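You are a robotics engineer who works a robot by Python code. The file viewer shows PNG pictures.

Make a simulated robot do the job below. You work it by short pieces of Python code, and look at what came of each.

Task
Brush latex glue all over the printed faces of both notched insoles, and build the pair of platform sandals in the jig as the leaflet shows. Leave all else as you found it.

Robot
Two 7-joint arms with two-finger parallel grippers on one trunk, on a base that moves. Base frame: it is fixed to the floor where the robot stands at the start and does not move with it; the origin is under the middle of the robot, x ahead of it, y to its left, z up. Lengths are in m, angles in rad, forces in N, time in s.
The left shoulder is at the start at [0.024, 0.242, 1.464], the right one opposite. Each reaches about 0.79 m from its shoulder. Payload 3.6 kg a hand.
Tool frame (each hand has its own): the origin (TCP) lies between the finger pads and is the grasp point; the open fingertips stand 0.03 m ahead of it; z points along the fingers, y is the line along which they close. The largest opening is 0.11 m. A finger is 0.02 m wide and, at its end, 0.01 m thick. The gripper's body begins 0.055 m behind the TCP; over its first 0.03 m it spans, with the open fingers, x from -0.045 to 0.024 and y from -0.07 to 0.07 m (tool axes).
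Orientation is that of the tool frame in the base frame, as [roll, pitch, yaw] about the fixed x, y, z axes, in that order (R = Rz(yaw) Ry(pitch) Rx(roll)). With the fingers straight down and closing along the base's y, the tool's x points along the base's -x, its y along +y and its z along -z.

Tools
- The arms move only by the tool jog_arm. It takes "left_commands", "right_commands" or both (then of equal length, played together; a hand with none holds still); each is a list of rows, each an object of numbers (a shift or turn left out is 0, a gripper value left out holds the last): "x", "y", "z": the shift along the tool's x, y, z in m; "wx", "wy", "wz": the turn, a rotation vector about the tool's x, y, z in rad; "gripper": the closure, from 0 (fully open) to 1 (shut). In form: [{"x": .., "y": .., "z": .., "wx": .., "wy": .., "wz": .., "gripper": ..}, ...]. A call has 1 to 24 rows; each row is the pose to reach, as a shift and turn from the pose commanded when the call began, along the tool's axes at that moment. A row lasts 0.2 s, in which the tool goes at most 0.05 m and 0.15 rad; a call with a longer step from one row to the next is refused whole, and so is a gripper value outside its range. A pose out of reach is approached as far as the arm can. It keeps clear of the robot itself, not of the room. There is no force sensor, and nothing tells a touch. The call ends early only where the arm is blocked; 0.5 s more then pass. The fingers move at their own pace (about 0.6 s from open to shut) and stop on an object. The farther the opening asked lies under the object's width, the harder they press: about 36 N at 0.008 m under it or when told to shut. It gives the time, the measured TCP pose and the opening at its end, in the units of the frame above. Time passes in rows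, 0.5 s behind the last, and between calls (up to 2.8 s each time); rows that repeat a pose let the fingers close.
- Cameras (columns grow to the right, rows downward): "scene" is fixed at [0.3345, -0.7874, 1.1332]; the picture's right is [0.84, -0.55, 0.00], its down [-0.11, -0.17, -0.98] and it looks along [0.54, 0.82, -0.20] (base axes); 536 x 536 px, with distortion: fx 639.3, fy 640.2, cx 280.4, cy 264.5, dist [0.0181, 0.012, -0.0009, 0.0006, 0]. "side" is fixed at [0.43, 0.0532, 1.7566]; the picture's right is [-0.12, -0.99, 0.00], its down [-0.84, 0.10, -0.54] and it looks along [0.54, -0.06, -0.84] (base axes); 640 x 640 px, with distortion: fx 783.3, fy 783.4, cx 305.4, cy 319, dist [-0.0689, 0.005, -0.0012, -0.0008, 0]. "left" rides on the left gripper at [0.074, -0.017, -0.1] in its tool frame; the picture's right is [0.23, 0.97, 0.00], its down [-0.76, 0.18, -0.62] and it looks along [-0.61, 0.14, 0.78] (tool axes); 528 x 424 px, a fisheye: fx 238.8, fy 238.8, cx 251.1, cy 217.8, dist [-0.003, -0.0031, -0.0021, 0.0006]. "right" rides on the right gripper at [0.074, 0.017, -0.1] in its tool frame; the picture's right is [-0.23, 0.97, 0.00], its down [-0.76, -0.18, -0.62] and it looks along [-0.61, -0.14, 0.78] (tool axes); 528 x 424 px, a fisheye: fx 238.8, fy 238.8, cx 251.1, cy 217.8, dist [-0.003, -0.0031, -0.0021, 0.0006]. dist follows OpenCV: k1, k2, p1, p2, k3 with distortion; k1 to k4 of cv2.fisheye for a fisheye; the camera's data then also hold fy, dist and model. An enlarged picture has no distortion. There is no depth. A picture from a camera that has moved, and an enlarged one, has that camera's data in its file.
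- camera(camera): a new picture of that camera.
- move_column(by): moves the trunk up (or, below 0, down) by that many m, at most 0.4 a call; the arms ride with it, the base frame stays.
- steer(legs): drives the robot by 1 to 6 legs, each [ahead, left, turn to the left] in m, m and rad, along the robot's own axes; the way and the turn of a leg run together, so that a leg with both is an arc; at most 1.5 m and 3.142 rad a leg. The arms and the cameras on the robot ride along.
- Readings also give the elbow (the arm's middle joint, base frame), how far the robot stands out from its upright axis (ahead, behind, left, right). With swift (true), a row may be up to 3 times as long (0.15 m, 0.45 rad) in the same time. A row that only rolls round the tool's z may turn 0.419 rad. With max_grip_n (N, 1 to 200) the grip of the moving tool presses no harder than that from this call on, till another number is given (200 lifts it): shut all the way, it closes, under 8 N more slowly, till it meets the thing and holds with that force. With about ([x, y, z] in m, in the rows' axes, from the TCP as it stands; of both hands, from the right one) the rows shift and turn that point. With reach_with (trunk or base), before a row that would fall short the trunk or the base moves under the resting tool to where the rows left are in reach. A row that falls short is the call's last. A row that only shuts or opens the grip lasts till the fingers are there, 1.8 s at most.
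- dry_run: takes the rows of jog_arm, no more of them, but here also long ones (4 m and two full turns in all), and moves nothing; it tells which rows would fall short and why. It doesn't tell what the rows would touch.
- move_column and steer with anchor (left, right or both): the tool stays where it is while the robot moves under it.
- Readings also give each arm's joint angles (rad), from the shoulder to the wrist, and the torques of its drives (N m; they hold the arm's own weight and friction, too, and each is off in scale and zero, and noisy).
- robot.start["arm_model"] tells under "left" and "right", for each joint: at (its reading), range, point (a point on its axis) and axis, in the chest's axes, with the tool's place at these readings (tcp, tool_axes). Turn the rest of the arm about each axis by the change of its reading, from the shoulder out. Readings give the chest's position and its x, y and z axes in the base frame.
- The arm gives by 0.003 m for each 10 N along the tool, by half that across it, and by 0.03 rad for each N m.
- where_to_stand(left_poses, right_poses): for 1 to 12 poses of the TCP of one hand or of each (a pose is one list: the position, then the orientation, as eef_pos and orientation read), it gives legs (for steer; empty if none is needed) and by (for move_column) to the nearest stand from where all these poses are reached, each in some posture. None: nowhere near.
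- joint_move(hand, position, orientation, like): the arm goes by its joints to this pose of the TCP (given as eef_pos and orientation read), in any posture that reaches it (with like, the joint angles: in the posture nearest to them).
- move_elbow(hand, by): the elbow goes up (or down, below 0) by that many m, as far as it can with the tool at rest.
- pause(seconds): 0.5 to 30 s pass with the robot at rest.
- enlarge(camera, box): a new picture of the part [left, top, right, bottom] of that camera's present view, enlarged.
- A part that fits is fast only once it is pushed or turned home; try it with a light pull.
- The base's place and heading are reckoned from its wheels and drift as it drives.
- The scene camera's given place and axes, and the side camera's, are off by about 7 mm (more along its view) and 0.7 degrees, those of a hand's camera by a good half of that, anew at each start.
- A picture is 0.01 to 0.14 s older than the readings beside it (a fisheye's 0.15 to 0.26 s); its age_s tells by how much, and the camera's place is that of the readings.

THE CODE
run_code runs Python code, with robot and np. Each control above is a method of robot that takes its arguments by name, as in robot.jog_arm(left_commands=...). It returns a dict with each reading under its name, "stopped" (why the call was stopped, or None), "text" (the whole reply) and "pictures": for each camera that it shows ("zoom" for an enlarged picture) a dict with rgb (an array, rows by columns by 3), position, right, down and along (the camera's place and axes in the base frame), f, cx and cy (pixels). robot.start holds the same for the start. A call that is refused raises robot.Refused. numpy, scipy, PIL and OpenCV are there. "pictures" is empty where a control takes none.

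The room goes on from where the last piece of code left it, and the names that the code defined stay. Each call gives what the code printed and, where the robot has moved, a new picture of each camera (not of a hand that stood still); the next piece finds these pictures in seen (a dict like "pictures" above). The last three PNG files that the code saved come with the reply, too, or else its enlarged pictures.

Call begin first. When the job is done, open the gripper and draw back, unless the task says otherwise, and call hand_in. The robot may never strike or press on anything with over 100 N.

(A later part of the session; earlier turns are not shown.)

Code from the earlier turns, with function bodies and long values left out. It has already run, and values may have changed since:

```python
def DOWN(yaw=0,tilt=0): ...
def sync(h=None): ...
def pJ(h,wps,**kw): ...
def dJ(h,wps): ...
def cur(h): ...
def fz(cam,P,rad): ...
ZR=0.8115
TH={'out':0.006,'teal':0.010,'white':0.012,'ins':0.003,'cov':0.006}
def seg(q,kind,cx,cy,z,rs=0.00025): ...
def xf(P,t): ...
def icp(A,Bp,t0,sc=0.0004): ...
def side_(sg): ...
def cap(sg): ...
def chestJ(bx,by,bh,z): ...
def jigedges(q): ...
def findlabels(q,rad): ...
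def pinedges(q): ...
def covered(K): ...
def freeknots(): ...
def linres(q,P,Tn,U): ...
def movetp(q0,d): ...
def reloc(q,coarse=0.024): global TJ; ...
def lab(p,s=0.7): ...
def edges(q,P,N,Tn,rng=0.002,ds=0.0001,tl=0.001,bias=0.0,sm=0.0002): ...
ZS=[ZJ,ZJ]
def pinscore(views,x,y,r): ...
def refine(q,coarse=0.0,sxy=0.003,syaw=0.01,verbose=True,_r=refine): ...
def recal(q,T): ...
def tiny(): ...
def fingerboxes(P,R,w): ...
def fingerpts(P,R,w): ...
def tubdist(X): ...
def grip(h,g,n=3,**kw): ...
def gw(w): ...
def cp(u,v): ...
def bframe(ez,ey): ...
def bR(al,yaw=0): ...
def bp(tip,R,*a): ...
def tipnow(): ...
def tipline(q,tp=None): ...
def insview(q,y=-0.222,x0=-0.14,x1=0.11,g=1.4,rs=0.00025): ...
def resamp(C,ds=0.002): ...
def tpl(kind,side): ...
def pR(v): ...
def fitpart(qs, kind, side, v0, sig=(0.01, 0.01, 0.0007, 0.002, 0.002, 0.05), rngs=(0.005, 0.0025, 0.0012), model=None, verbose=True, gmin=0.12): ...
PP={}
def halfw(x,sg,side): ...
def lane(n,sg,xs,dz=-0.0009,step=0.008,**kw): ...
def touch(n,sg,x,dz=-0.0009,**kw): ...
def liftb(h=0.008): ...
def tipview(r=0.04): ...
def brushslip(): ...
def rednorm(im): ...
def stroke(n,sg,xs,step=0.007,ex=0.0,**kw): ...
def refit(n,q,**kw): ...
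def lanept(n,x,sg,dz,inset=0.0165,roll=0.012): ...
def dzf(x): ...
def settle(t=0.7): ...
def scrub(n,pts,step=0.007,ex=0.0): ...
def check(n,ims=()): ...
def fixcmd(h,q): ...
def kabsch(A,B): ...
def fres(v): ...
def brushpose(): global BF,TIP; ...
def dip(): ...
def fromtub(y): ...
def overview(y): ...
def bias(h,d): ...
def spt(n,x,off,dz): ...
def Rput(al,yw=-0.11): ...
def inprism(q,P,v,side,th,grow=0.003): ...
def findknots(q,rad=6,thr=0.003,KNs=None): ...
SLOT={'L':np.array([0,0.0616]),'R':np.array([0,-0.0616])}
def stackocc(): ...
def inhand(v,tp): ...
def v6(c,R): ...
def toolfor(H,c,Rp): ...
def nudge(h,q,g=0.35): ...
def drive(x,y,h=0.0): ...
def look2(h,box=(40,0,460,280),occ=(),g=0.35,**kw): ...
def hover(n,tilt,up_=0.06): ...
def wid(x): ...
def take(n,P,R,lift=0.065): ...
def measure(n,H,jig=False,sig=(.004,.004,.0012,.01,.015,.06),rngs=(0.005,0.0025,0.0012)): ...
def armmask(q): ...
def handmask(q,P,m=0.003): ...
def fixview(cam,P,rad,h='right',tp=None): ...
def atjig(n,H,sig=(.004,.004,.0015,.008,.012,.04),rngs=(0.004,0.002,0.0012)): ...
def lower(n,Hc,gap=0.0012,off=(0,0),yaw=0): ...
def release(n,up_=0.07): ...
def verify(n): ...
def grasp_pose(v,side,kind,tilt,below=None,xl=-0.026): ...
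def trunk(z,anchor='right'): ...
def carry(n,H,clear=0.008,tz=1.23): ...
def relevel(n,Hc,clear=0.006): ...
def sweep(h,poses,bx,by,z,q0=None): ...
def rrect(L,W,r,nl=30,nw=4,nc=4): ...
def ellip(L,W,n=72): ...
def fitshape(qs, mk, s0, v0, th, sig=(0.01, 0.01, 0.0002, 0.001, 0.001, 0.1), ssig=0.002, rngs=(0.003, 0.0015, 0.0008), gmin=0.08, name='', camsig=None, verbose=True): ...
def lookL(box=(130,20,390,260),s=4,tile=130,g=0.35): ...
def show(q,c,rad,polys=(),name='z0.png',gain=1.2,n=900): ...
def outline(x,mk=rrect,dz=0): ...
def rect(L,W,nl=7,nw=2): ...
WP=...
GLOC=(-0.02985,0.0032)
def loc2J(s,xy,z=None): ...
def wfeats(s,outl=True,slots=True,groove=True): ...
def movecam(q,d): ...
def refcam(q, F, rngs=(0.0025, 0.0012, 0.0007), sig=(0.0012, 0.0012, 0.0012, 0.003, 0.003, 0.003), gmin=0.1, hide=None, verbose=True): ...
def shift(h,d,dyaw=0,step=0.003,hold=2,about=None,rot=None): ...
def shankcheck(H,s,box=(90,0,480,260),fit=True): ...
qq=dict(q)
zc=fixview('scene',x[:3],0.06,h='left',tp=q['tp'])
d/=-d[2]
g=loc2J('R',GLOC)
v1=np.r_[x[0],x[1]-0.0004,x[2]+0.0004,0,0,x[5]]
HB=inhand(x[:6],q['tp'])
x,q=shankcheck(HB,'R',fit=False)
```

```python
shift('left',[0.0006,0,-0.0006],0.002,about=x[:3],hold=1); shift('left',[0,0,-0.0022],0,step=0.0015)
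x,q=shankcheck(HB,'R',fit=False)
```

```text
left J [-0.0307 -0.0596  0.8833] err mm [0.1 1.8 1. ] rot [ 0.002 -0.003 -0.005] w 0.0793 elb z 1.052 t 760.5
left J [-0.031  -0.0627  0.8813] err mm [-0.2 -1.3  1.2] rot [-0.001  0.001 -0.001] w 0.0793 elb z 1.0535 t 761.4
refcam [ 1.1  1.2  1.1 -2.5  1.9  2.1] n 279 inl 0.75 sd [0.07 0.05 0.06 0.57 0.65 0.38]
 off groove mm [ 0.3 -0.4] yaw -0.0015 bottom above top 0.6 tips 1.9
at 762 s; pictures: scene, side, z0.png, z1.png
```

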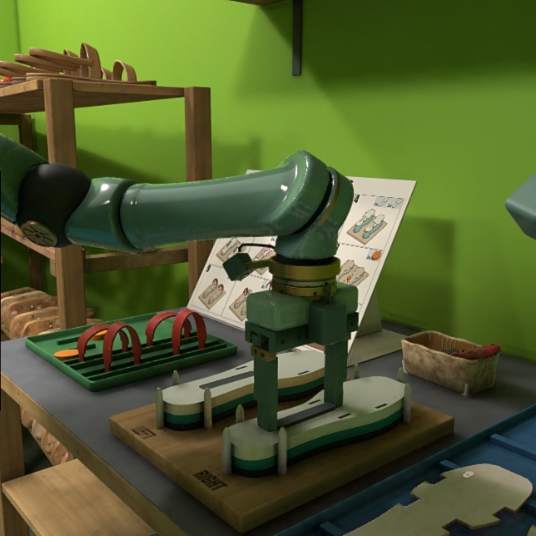

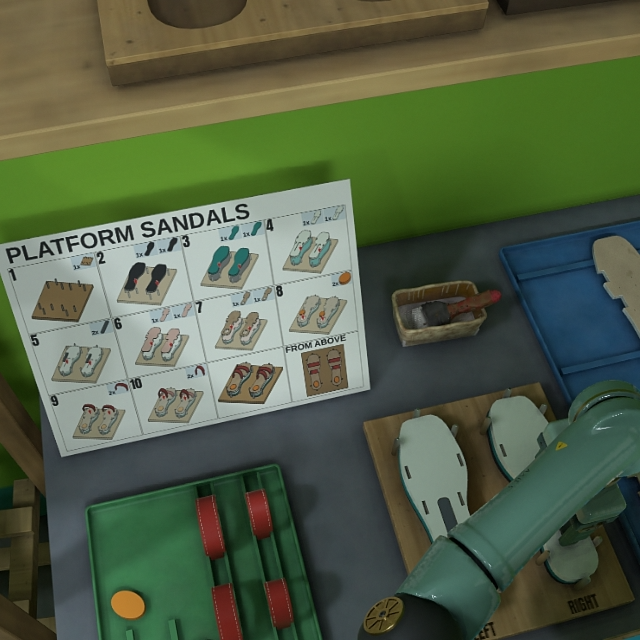

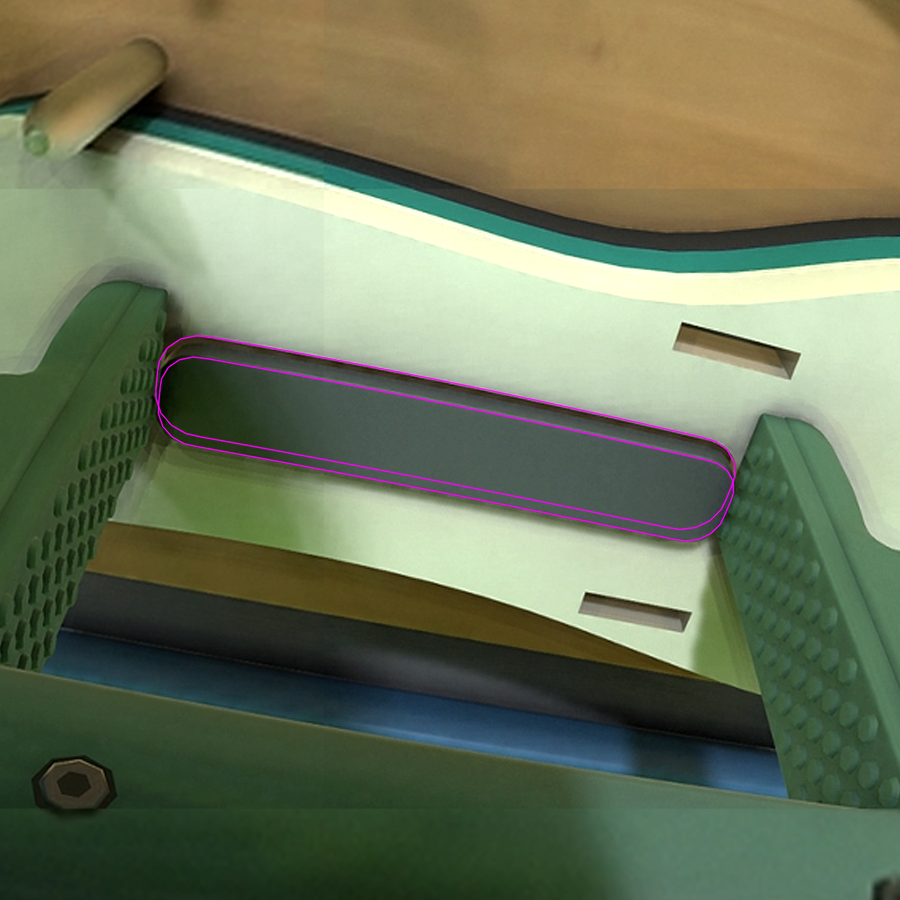

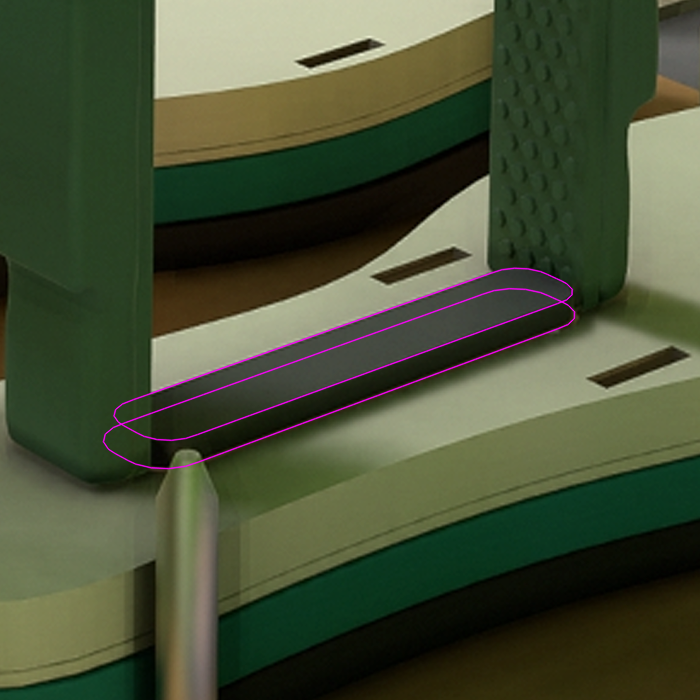

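```python
shift('left',[-0.0001,0.0002,-0.0011],0,step=0.0015)
grip('left',gw(0.085),3); p,R=cur('left')
pJ('left',[(p+[0,0,0.01],R,None,0.005),(p+[0,0,0.05],R,gw(0.095),0.02)])
q=lookL((90,0,480,260),s=3,g=0); q=refcam(q,wfeats('L',groove=False)+wfeats('R',groove=False))
g=loc2J('R',GLOC); show(q,g,0.055,[],gain=1.3); show(fz('scene',g,0.055),g,0.05,[],'z1.png',n=700)
```

```text
left J [-0.031  -0.0625  0.8812] err mm [-0.2 -1.2  2.2] rot [-0.003  0.001 -0.001] w 0.0793 elb z 1.0535 t 762.7
grip left 0.0852 None err [-1.8  1.8  2.5]
left J [-0.0298 -0.061   0.9288] err mm [ 1.   0.2 -0.2] rot [-0.002  0.004 -0.002] w 0.0946 elb z 1.068 t 765.1
refcam [ 0.5  0.6  1.2 -1.3 -0.2  0.7] n 325 inl 0.84 sd [0.11 0.08 0.08 0.66 0.84 0.33]
at 766 s; pictures: scene, left, side, z0.png, z1.png
```

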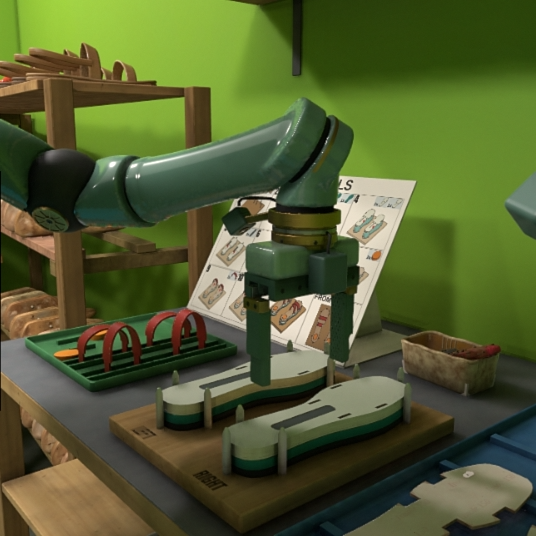

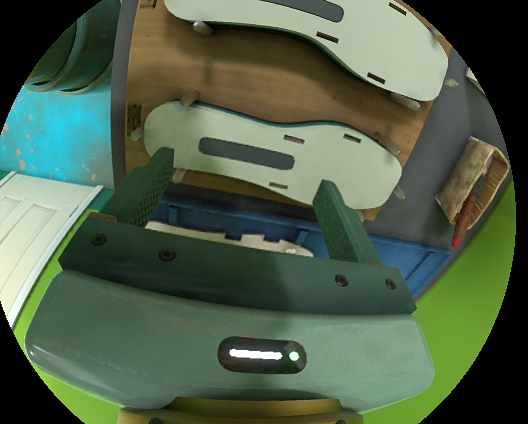

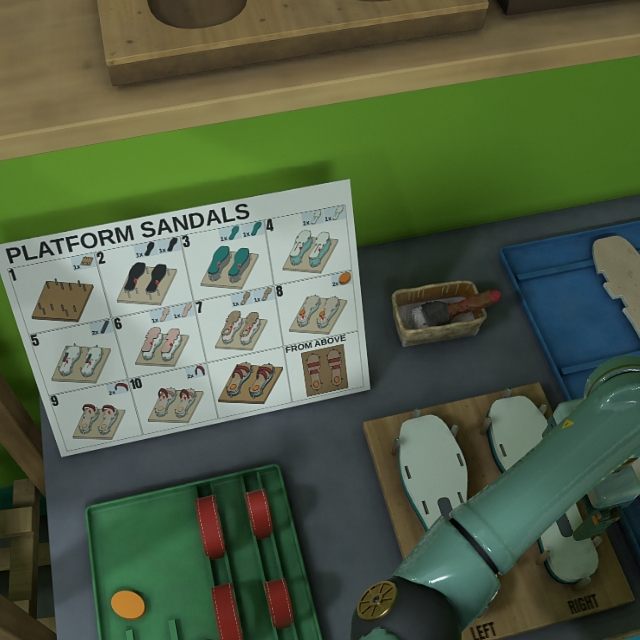

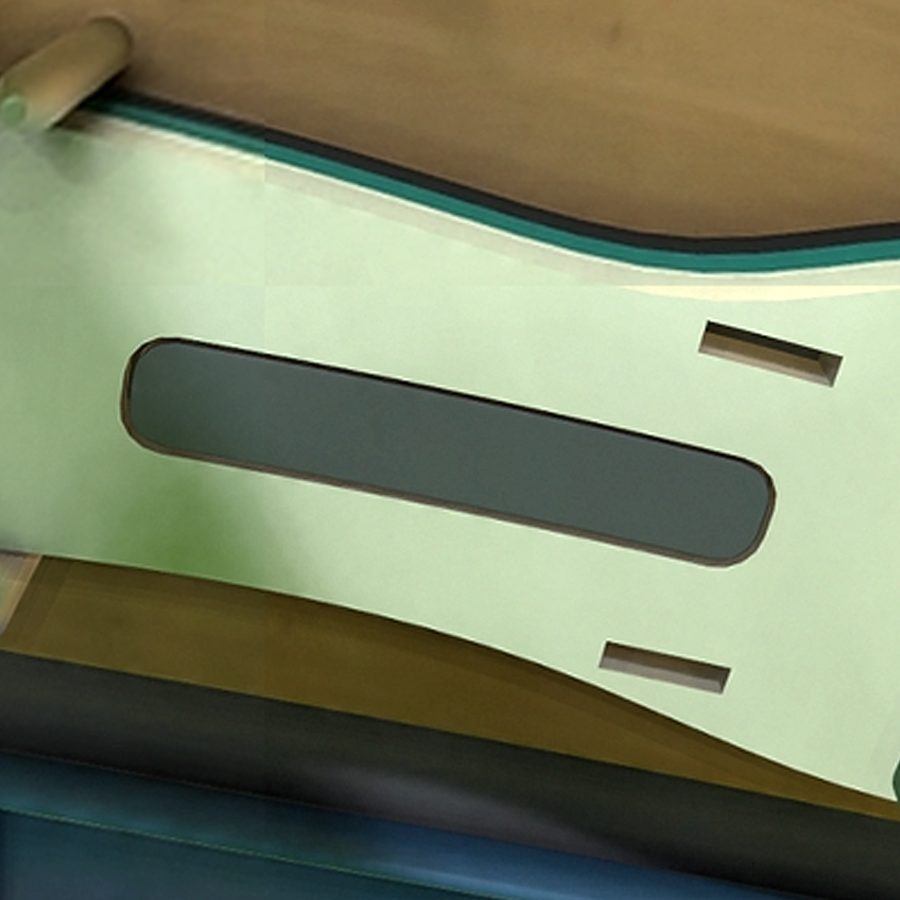

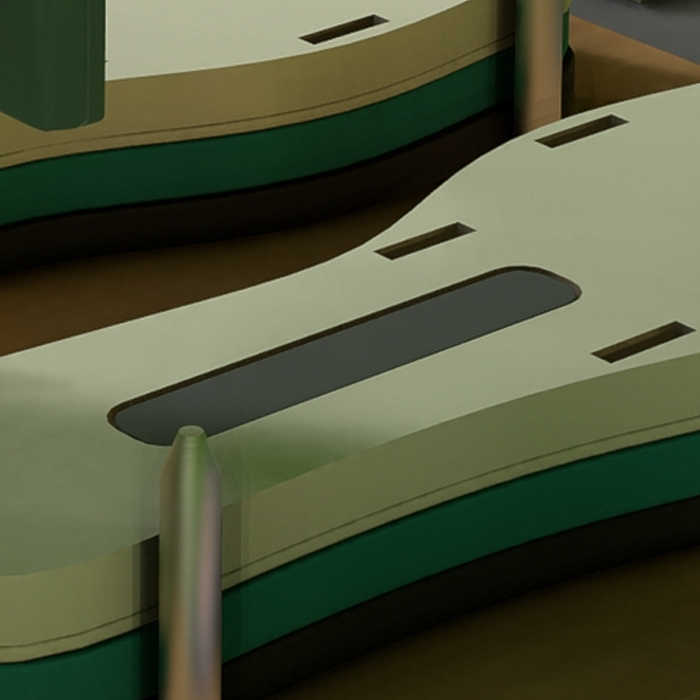

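```python
p,R=cur('left'); w=[((p[0],p[1],0.97),R),((-0.03,0.2,1.0),DOWN(-0.7,-0.1)),((-0.02,0.38,1.04),DOWN(0,-0.15))]
t=dJ('left',w); print(t); assert 'every' in t
pJ('left',w,max_grip_n=200)
sync('right')
def grasp_pose(v,side,kind,tilt,below=None,xl=-0.026):
    if below is None: below=0.0015 if TH[kind]>0.005 else 0.002
    sg=1 if side=='L' else -1; R=DOWN(v[5]+0.082*sg,tilt); th=TH[kind]
    c=np.r_[xf([[xl,0.0034*sg]],[v[0],v[1],v[5]])[0],ZR+th/2]
    zlow=ZR-below; ztip=zlow+0.0095*abs(np.sin(tilt)); tipc=c+R[:,2]*((c[2]-ztip)/-R[2,2])
    return tipc-R[:,2]*0.03,R
P,R=grasp_pose(PP['ins1'],'L','ins',-0.05); P2,R2=grasp_pose(np.r_[SLOT['L'],0,0,0,0],'L','ins',-0.05)
print(dJ('right',[(P+[0,0,0.1],R),(P,R),(P+[0,0,0.09],R),(P2+[0,0,0.09],R2),(P2+[0,0,0.04],R2)]))
q,P,R=hover('ins1',-0.05)
```

```text
every row is in reach
left J [-0.02    0.3809  1.0416] err mm [0.  0.9 1.6] rot [-0.     0.001 -0.002] w 0.0946 elb z 1.159 t 769.4
every row is in reach
right J [-0.0539 -0.2167  0.9024] err mm [-0.7 -1.6  2.5] rot [ 0.002  0.001 -0.003] w 0.0785 elb z 1.0487 t 772.6
fit ins L mm [ -26.3 -220.9  814.2] mrad [  1.1   1.3 -16. ] grow 0.02 n 196 inl 0.81
at 773 s; pictures: scene, right, left, side, z0.png
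```

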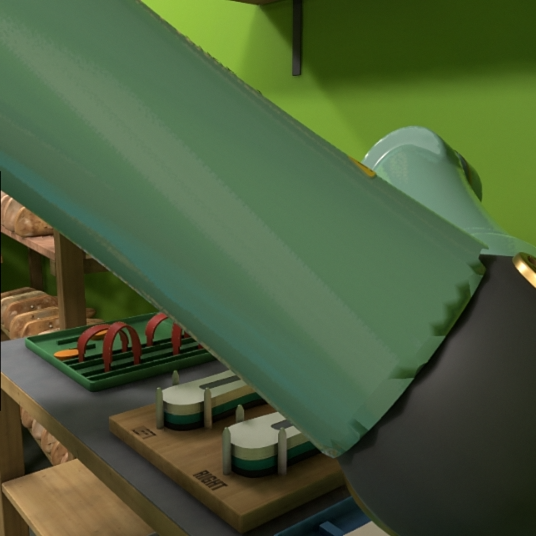

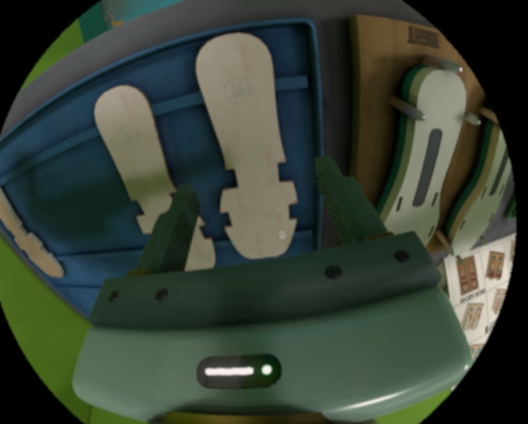

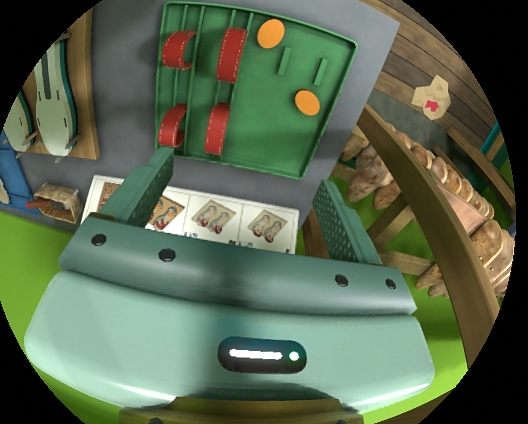

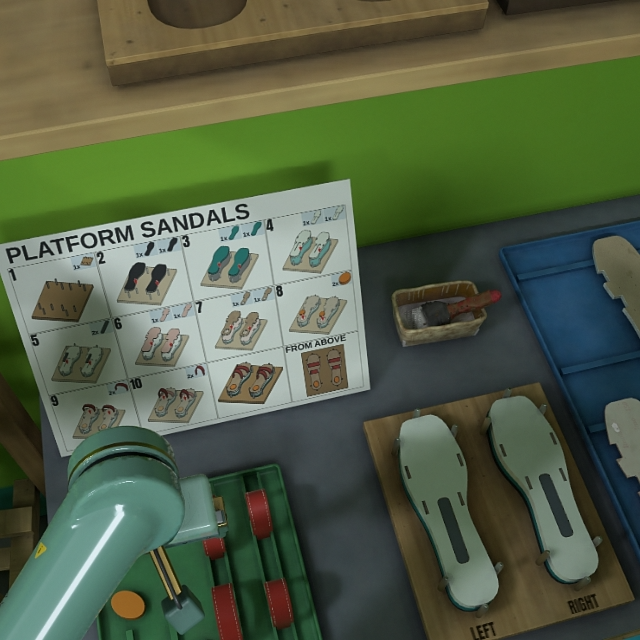

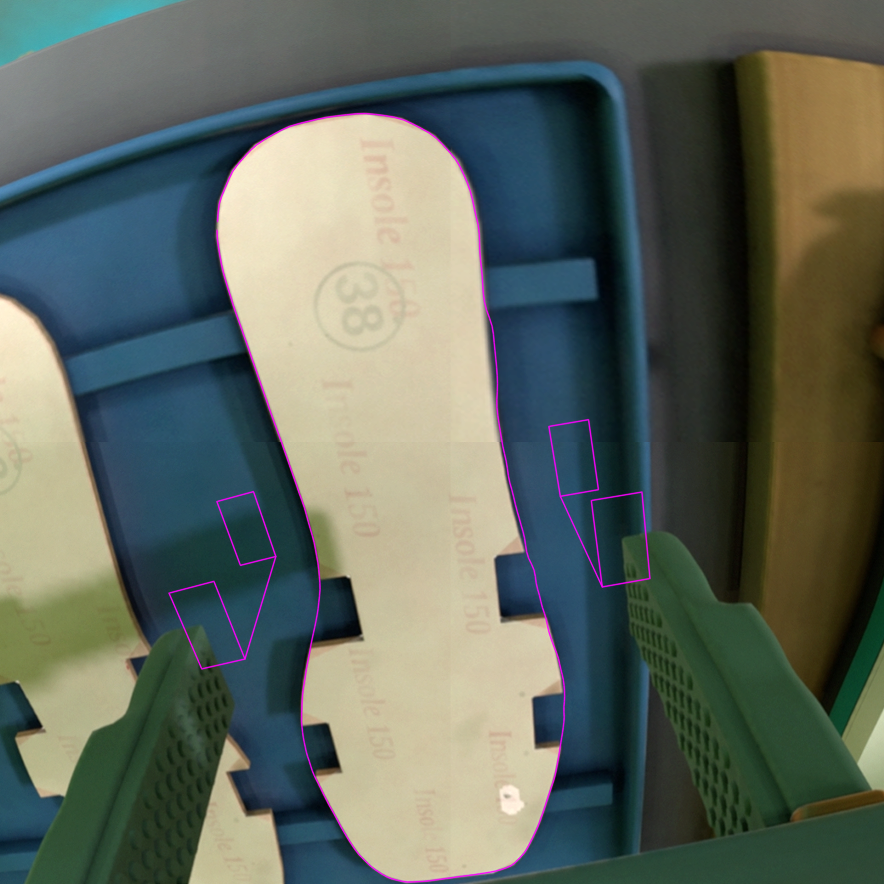

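```python
H,q=take('ins1',P,R)
```

```text
right J [-0.0546 -0.2163  0.8404] err mm [-1.   0.8  0.5] rot [ 0.002  0.001 -0.002] w 0.0722 elb z 1.0208 t 775.0
grip right 0.0583 None err [-1.  -0.7  0.6]
grip right 0.05 None err [-0.4 -0.3  0.7]
right J [-0.0541 -0.2175  0.9067] err mm [-0.5 -0.3  1.8] rot [ 0.001  0.002 -0.002] w 0.05 elb z 1.048 t 778.3
fit ins L mm [ -26.2 -220.7  879.5] mrad [  2.3  10.2 -21.6] grow -0.31 n 97 inl 0.84
 in-hand change mm [ 1.   0.2 -0.4] mrad [ 0.1  5.1 -4.8] w 0.05
at 779 s; pictures: scene, right, side, z0.png
```

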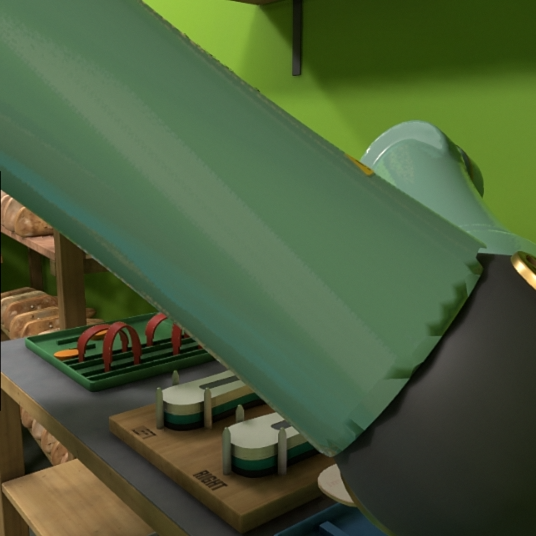

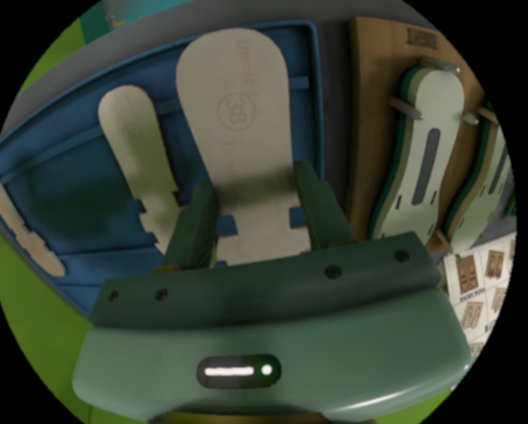

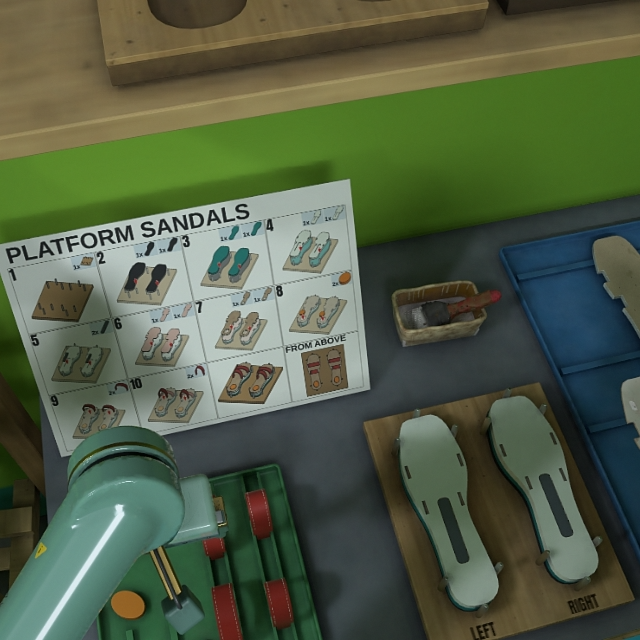

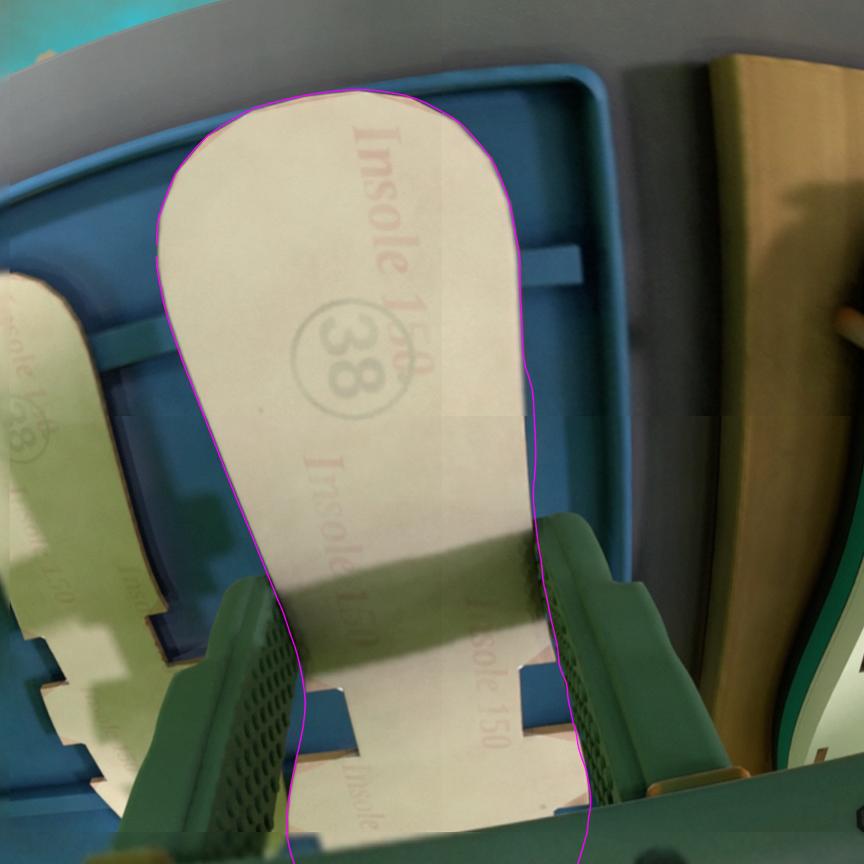

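```python
carry('ins1',H); Hc,v=atjig('ins1',H)
```

```text
right J [-0.0277  0.0659  0.9031] err mm [0.8 1.4 0.7] rot [ 0.002 -0.     0.   ] w 0.05 elb z 1.0323 t 781.9
refine mm/mrad [ 0.2 -0.4  0.1 -1.8 -1.1  1.6] pts 2 edges 52 inl 0.91 sd [0.29 0.31 0.23 1.47 1.52 1.12]
fit ins L mm [  0.7  62.1 876.7] mrad [-0.2 -1.   5.5] grow -0.11 n 302 inl 0.95
 off slot mm [0.7 0.5] bottom 0.8737
at 783 s; pictures: scene, right, side, z0.png
```

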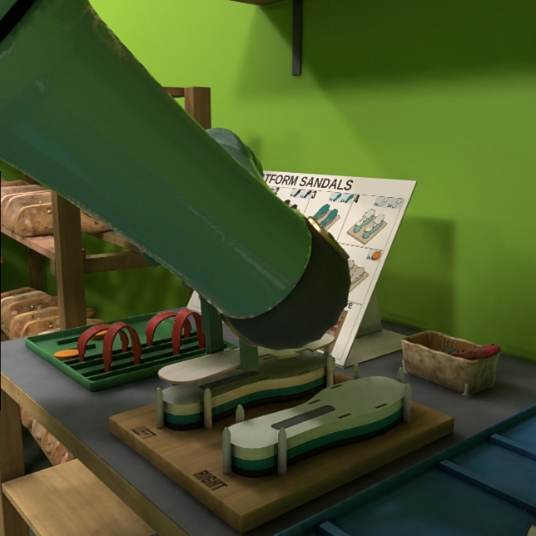

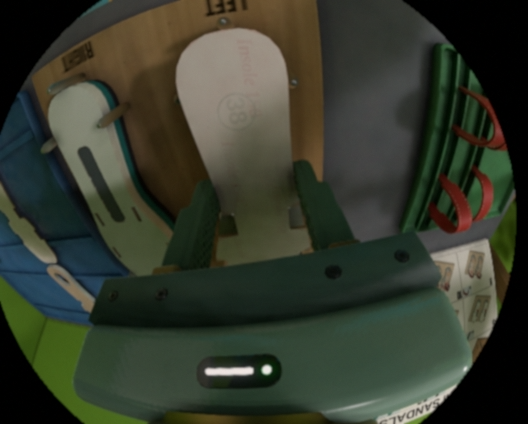

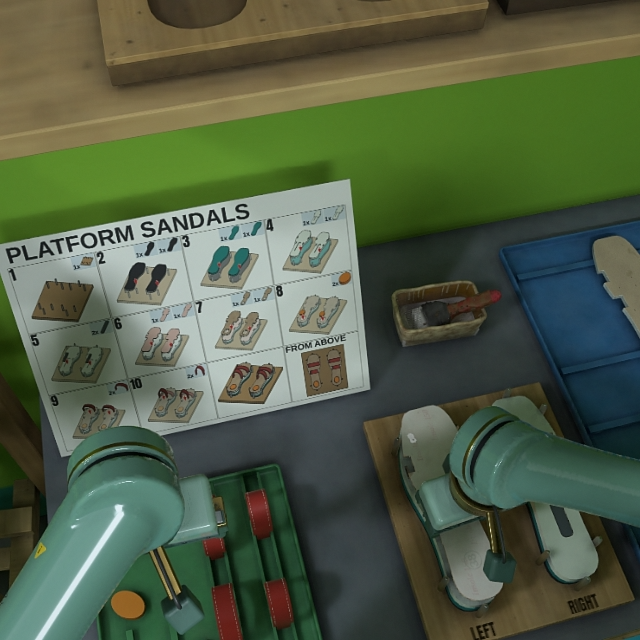

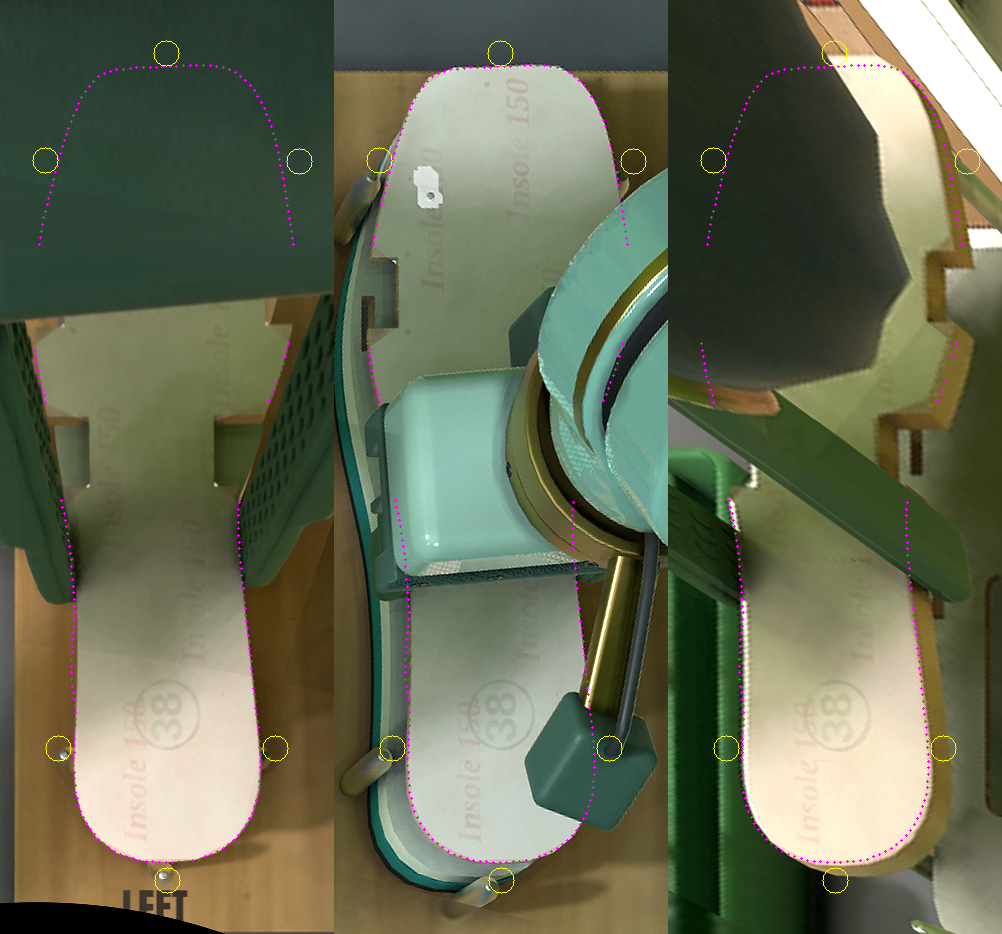

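```python
r=lower('ins1',Hc,off=(0.0003,0.0001),gap=0.001); assert r['ok']
release('ins1'); v=verify('ins1'); print(ZS)
```

```text
drop 0.0028
right J [-0.0272  0.0643  0.8969] err mm [ 1.8  0.  -0.2] rot [ 0.002 -0.002  0.001] w 0.05 elb z 1.0282 t 783.4
right J [-0.0301  0.0651  0.8811] err mm [-1.1  0.7 -0.9] rot [ 0.002 -0.002  0.001] w 0.05 elb z 1.0232 t 785.5
grip right 0.0557 None err [-0.8  0.4 -0.7]
grip right 0.0679 None err [-0.1  0.9 -0.4]
right J [-0.0289  0.0656  0.952 ] err mm [0.1 1.3 0. ] rot [ 0.002  0.    -0.002] w 0.0679 elb z 1.0653 t 788.2
refine mm/mrad [-0.  -0.2 -0.4 -2.1 -1.7  1.9] pts 3 edges 77 inl 0.93 sd [0.26 0.35 0.23 1.36 1.   0.7 ]
fit ins L mm [ -0.2  61.8 853.1] mrad [13.3  0.9 -1.9] grow -0.16 n 587 inl 0.92
 top expected 0.8534 off [-0.2  0.2 -0.3]
[0.8534, 0.8504]
at 789 s; pictures: scene, right, side, z1.png, z0.png
```

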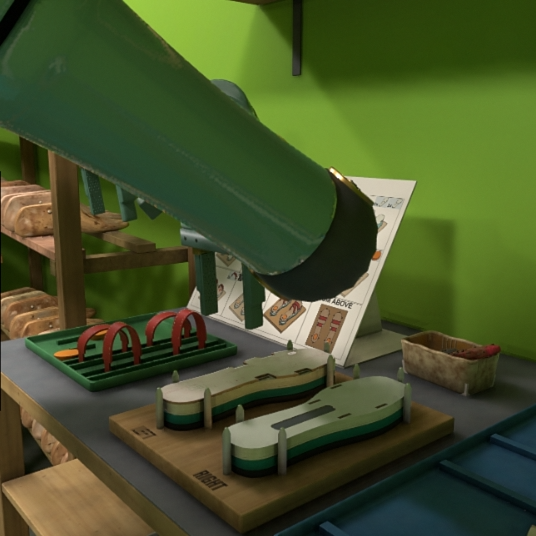

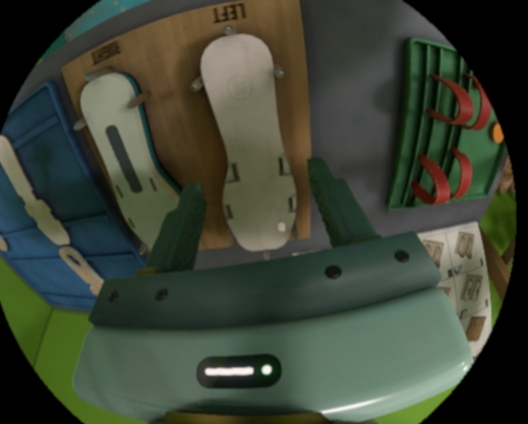

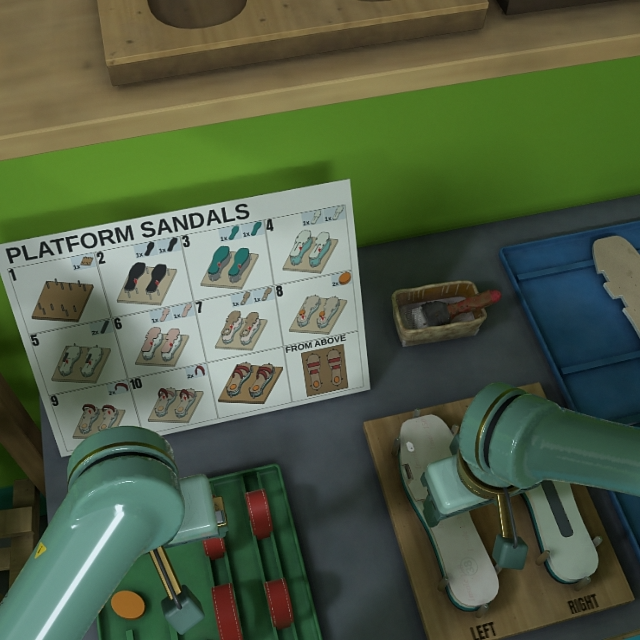

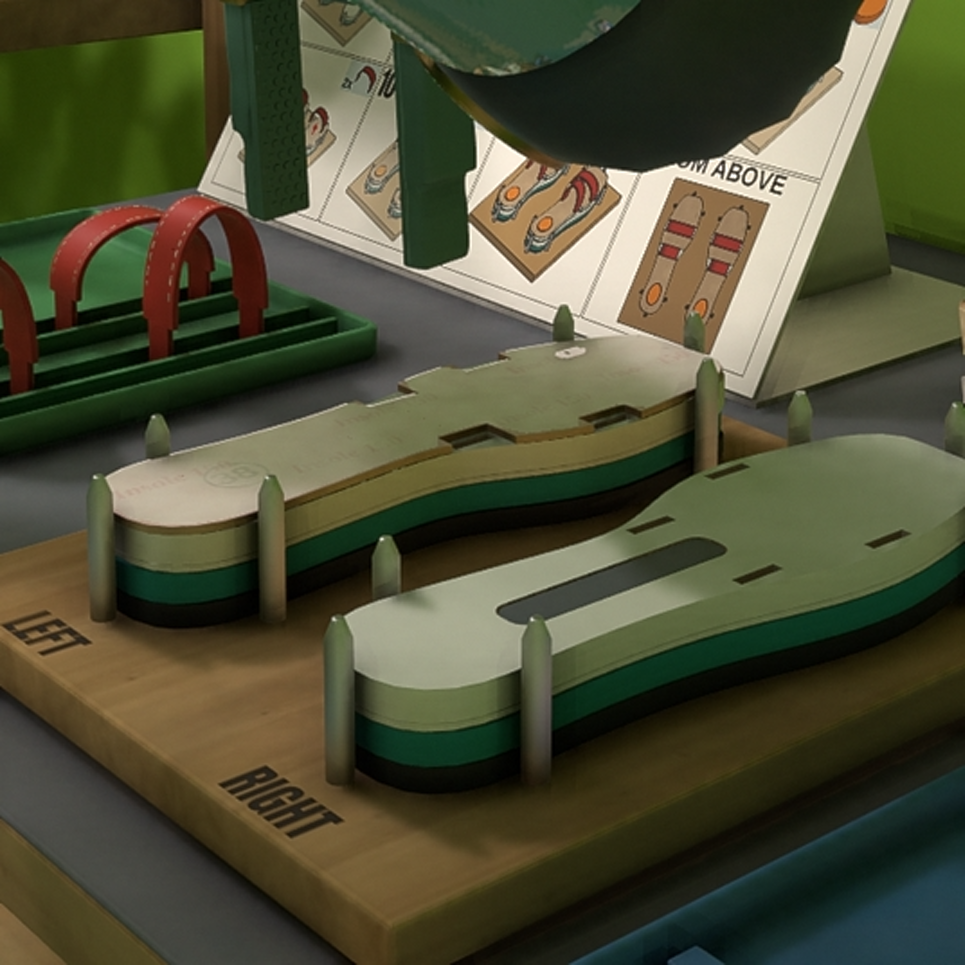

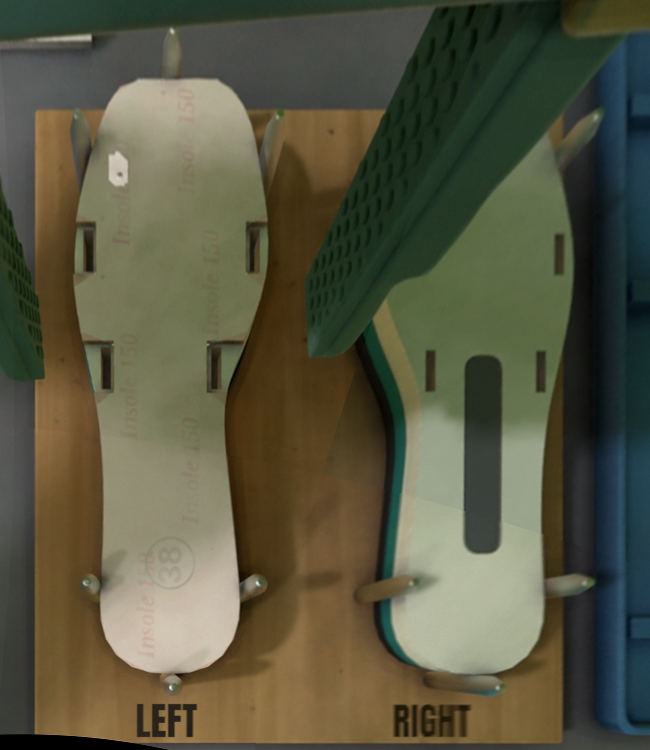

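```python
q,P,R=hover('ins2',-0.05)
```

```text
right J [-0.0377 -0.3199  0.9006] err mm [1.6 0.2 0.7] rot [-0.002  0.001  0.005] w 0.078 elb z 1.0549 t 792.3
fit ins R mm [ -12.8 -319.5  814. ] mrad [-0.8  2.2  8.9] grow 0.0 n 196 inl 0.8
at 793 s; pictures: scene, right, side, z0.png
```

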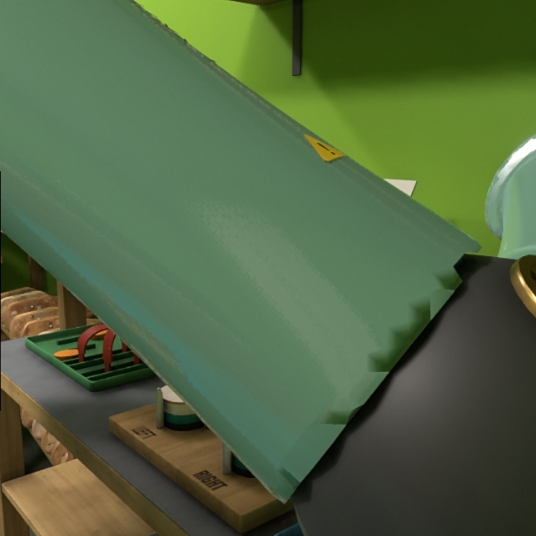

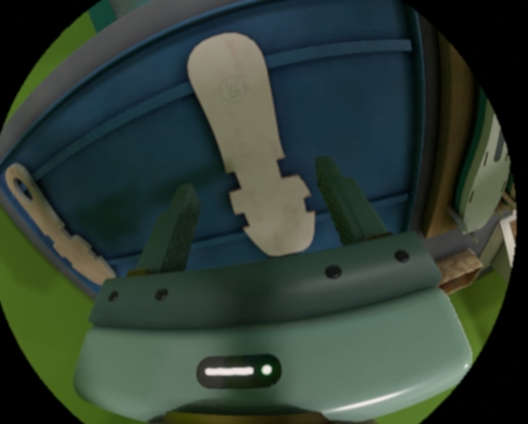

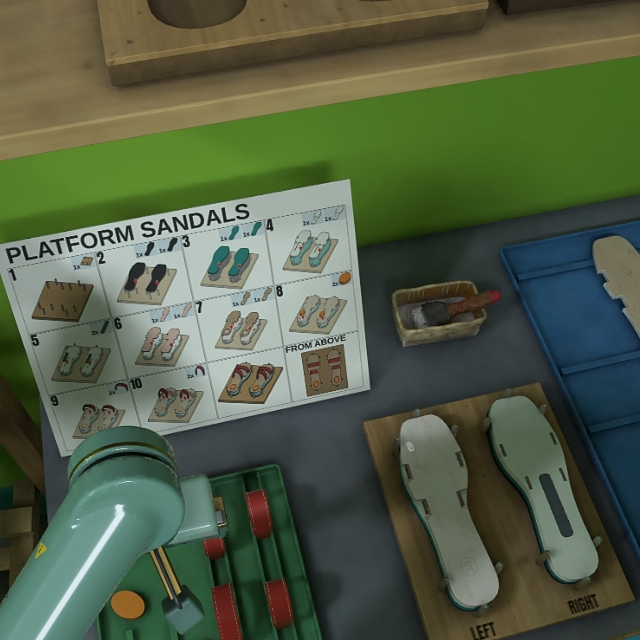

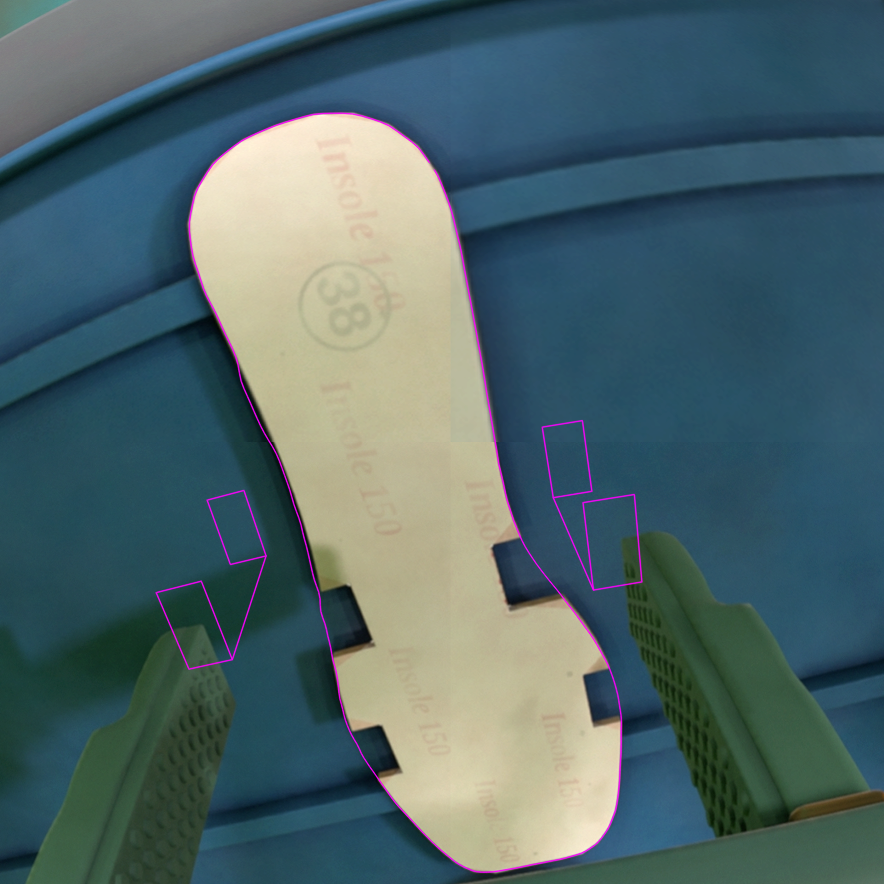

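```python
H,q=take('ins2',P,R); assert 0.046<q['w']<0.054
carry('ins2',H); Hc,v=atjig('ins2',H)
```

```text
right J [-0.0397 -0.3219  0.8404] err mm [0.4 1.1 0.5] rot [-0.002  0.001 -0.002] w 0.0721 elb z 1.0299 t 794.5
grip right 0.0581 None err [0.7 0.7 0.7]
grip right 0.0502 None err [0.6 0.7 0.5]
right J [-0.0412 -0.3232  0.9051] err mm [-1.  -0.2  0.2] rot [-0.003  0.001 -0.002] w 0.0502 elb z 1.0629 t 798.0
fit ins R mm [ -13.4 -320.6  878.8] mrad [-2.6  5.9  9.3] grow -0.1 n 106 inl 0.8
 in-hand change mm [ 0.5 -0.6 -0.5] mrad [-0.3  2.3  1. ] w 0.0502
right J [-0.0255 -0.0638  0.9034] err mm [2.4 0.5 0.7] rot [ 0.003 -0.003 -0.003] w 0.0502 elb z 1.0211 t 801.4
refine mm/mrad [ 0.2  0.7 -0.1  1.2 -0.1  2.1] pts 1 edges 21 inl 1.0 sd [0.37 0.4  0.2  1.65 1.73 1.57]
fit ins R mm [  1.6 -60.6 877.8] mrad [ 4.3 -2.8 -1.8] grow -0.31 n 255 inl 0.91
 off slot mm [1.6 1. ] bottom 0.8748
at 802 s; pictures: scene, right, side, z0.png
```

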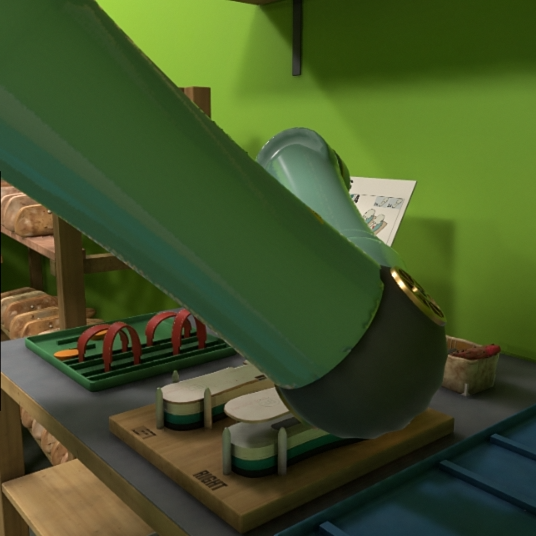

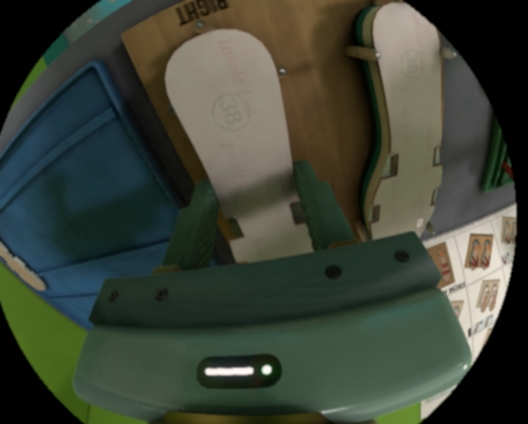

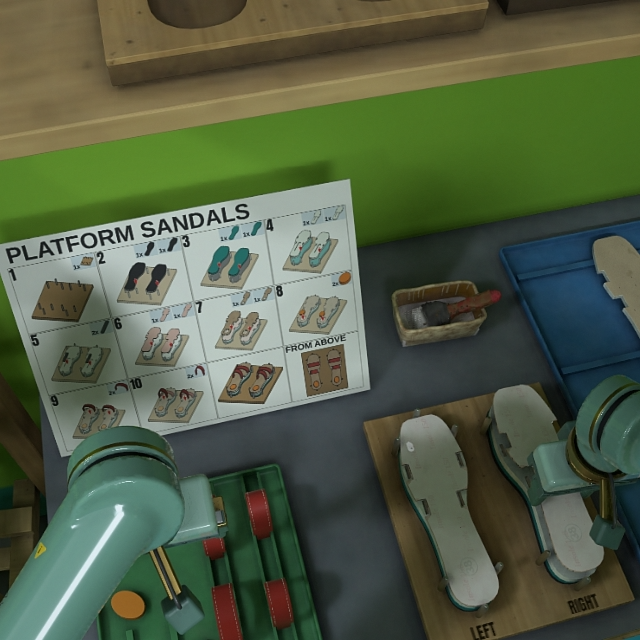

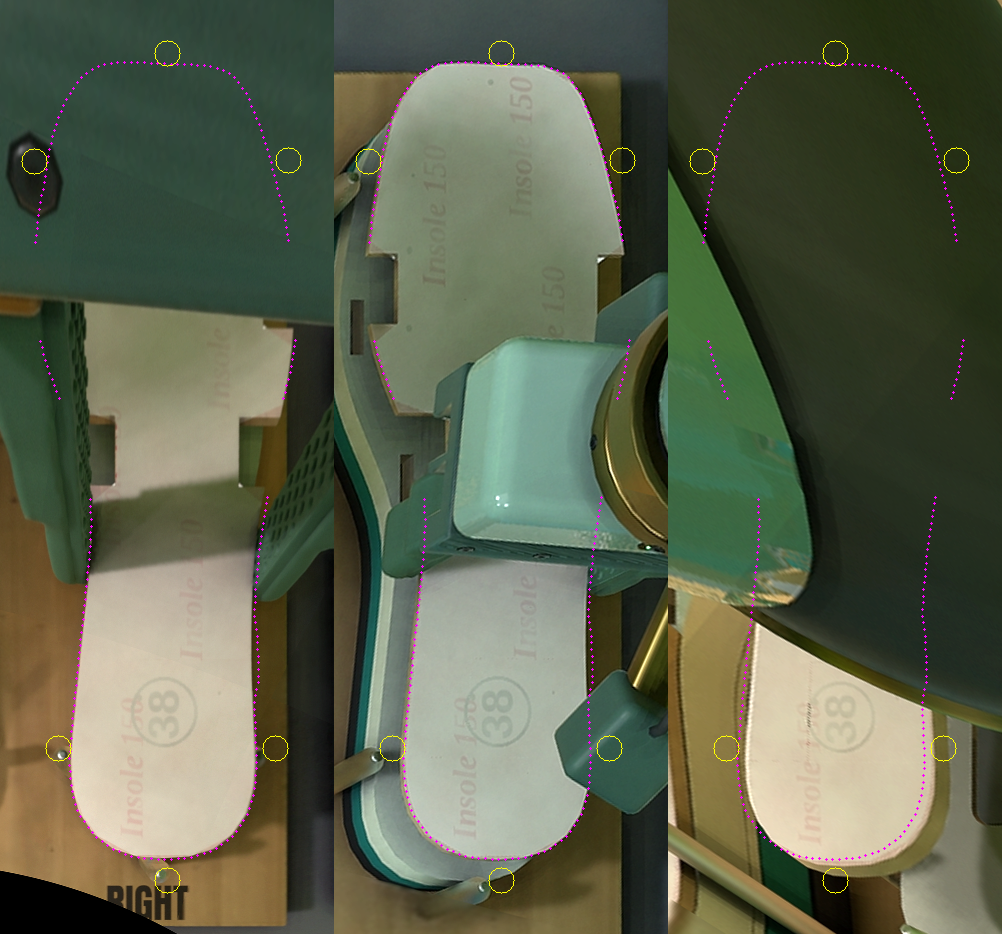

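```python
r=lower('ins2',Hc,off=(-0.0002,-0.0002),yaw=-0.002,gap=0.0013); assert r['ok']
release('ins2'); v=verify('ins2'); print(ZS)
```

```text
drop 0.0039
right J [-0.0295 -0.0646  0.8963] err mm [ 0.3  0.8 -0.1] rot [ 0.003  0.002 -0.002] w 0.0502 elb z 1.0149 t 802.9
right J [-0.0281 -0.0656  0.8822] err mm [ 1.7 -0.2 -0.1] rot [ 0.001  0.001 -0.002] w 0.0502 elb z 1.0099 t 804.6
grip right 0.0561 None err [ 1.5 -0.5  0. ]
grip right 0.0682 None err [ 1.3 -0.2 -0.2]
right J [-0.0293 -0.0665  0.9531] err mm [ 0.4 -1.1  0.8] rot [ 0.001 -0.003  0.001] w 0.0682 elb z 1.0566 t 807.9
refine mm/mrad [ 0.3  0.8 -0.5  0.7 -1.9  2.7] pts 2 edges 46 inl 0.96 sd [0.36 0.41 0.2  1.49 1.34 0.82]
fit ins R mm [ -0.7 -62.  853.1] mrad [-6.7  3.5 -2.3] grow -0.13 n 548 inl 0.89
 top expected 0.8534 off [-0.7 -0.4 -0.3]
[0.8534, 0.8534]
at 809 s; pictures: scene, right, side, z1.png, z0.png
```

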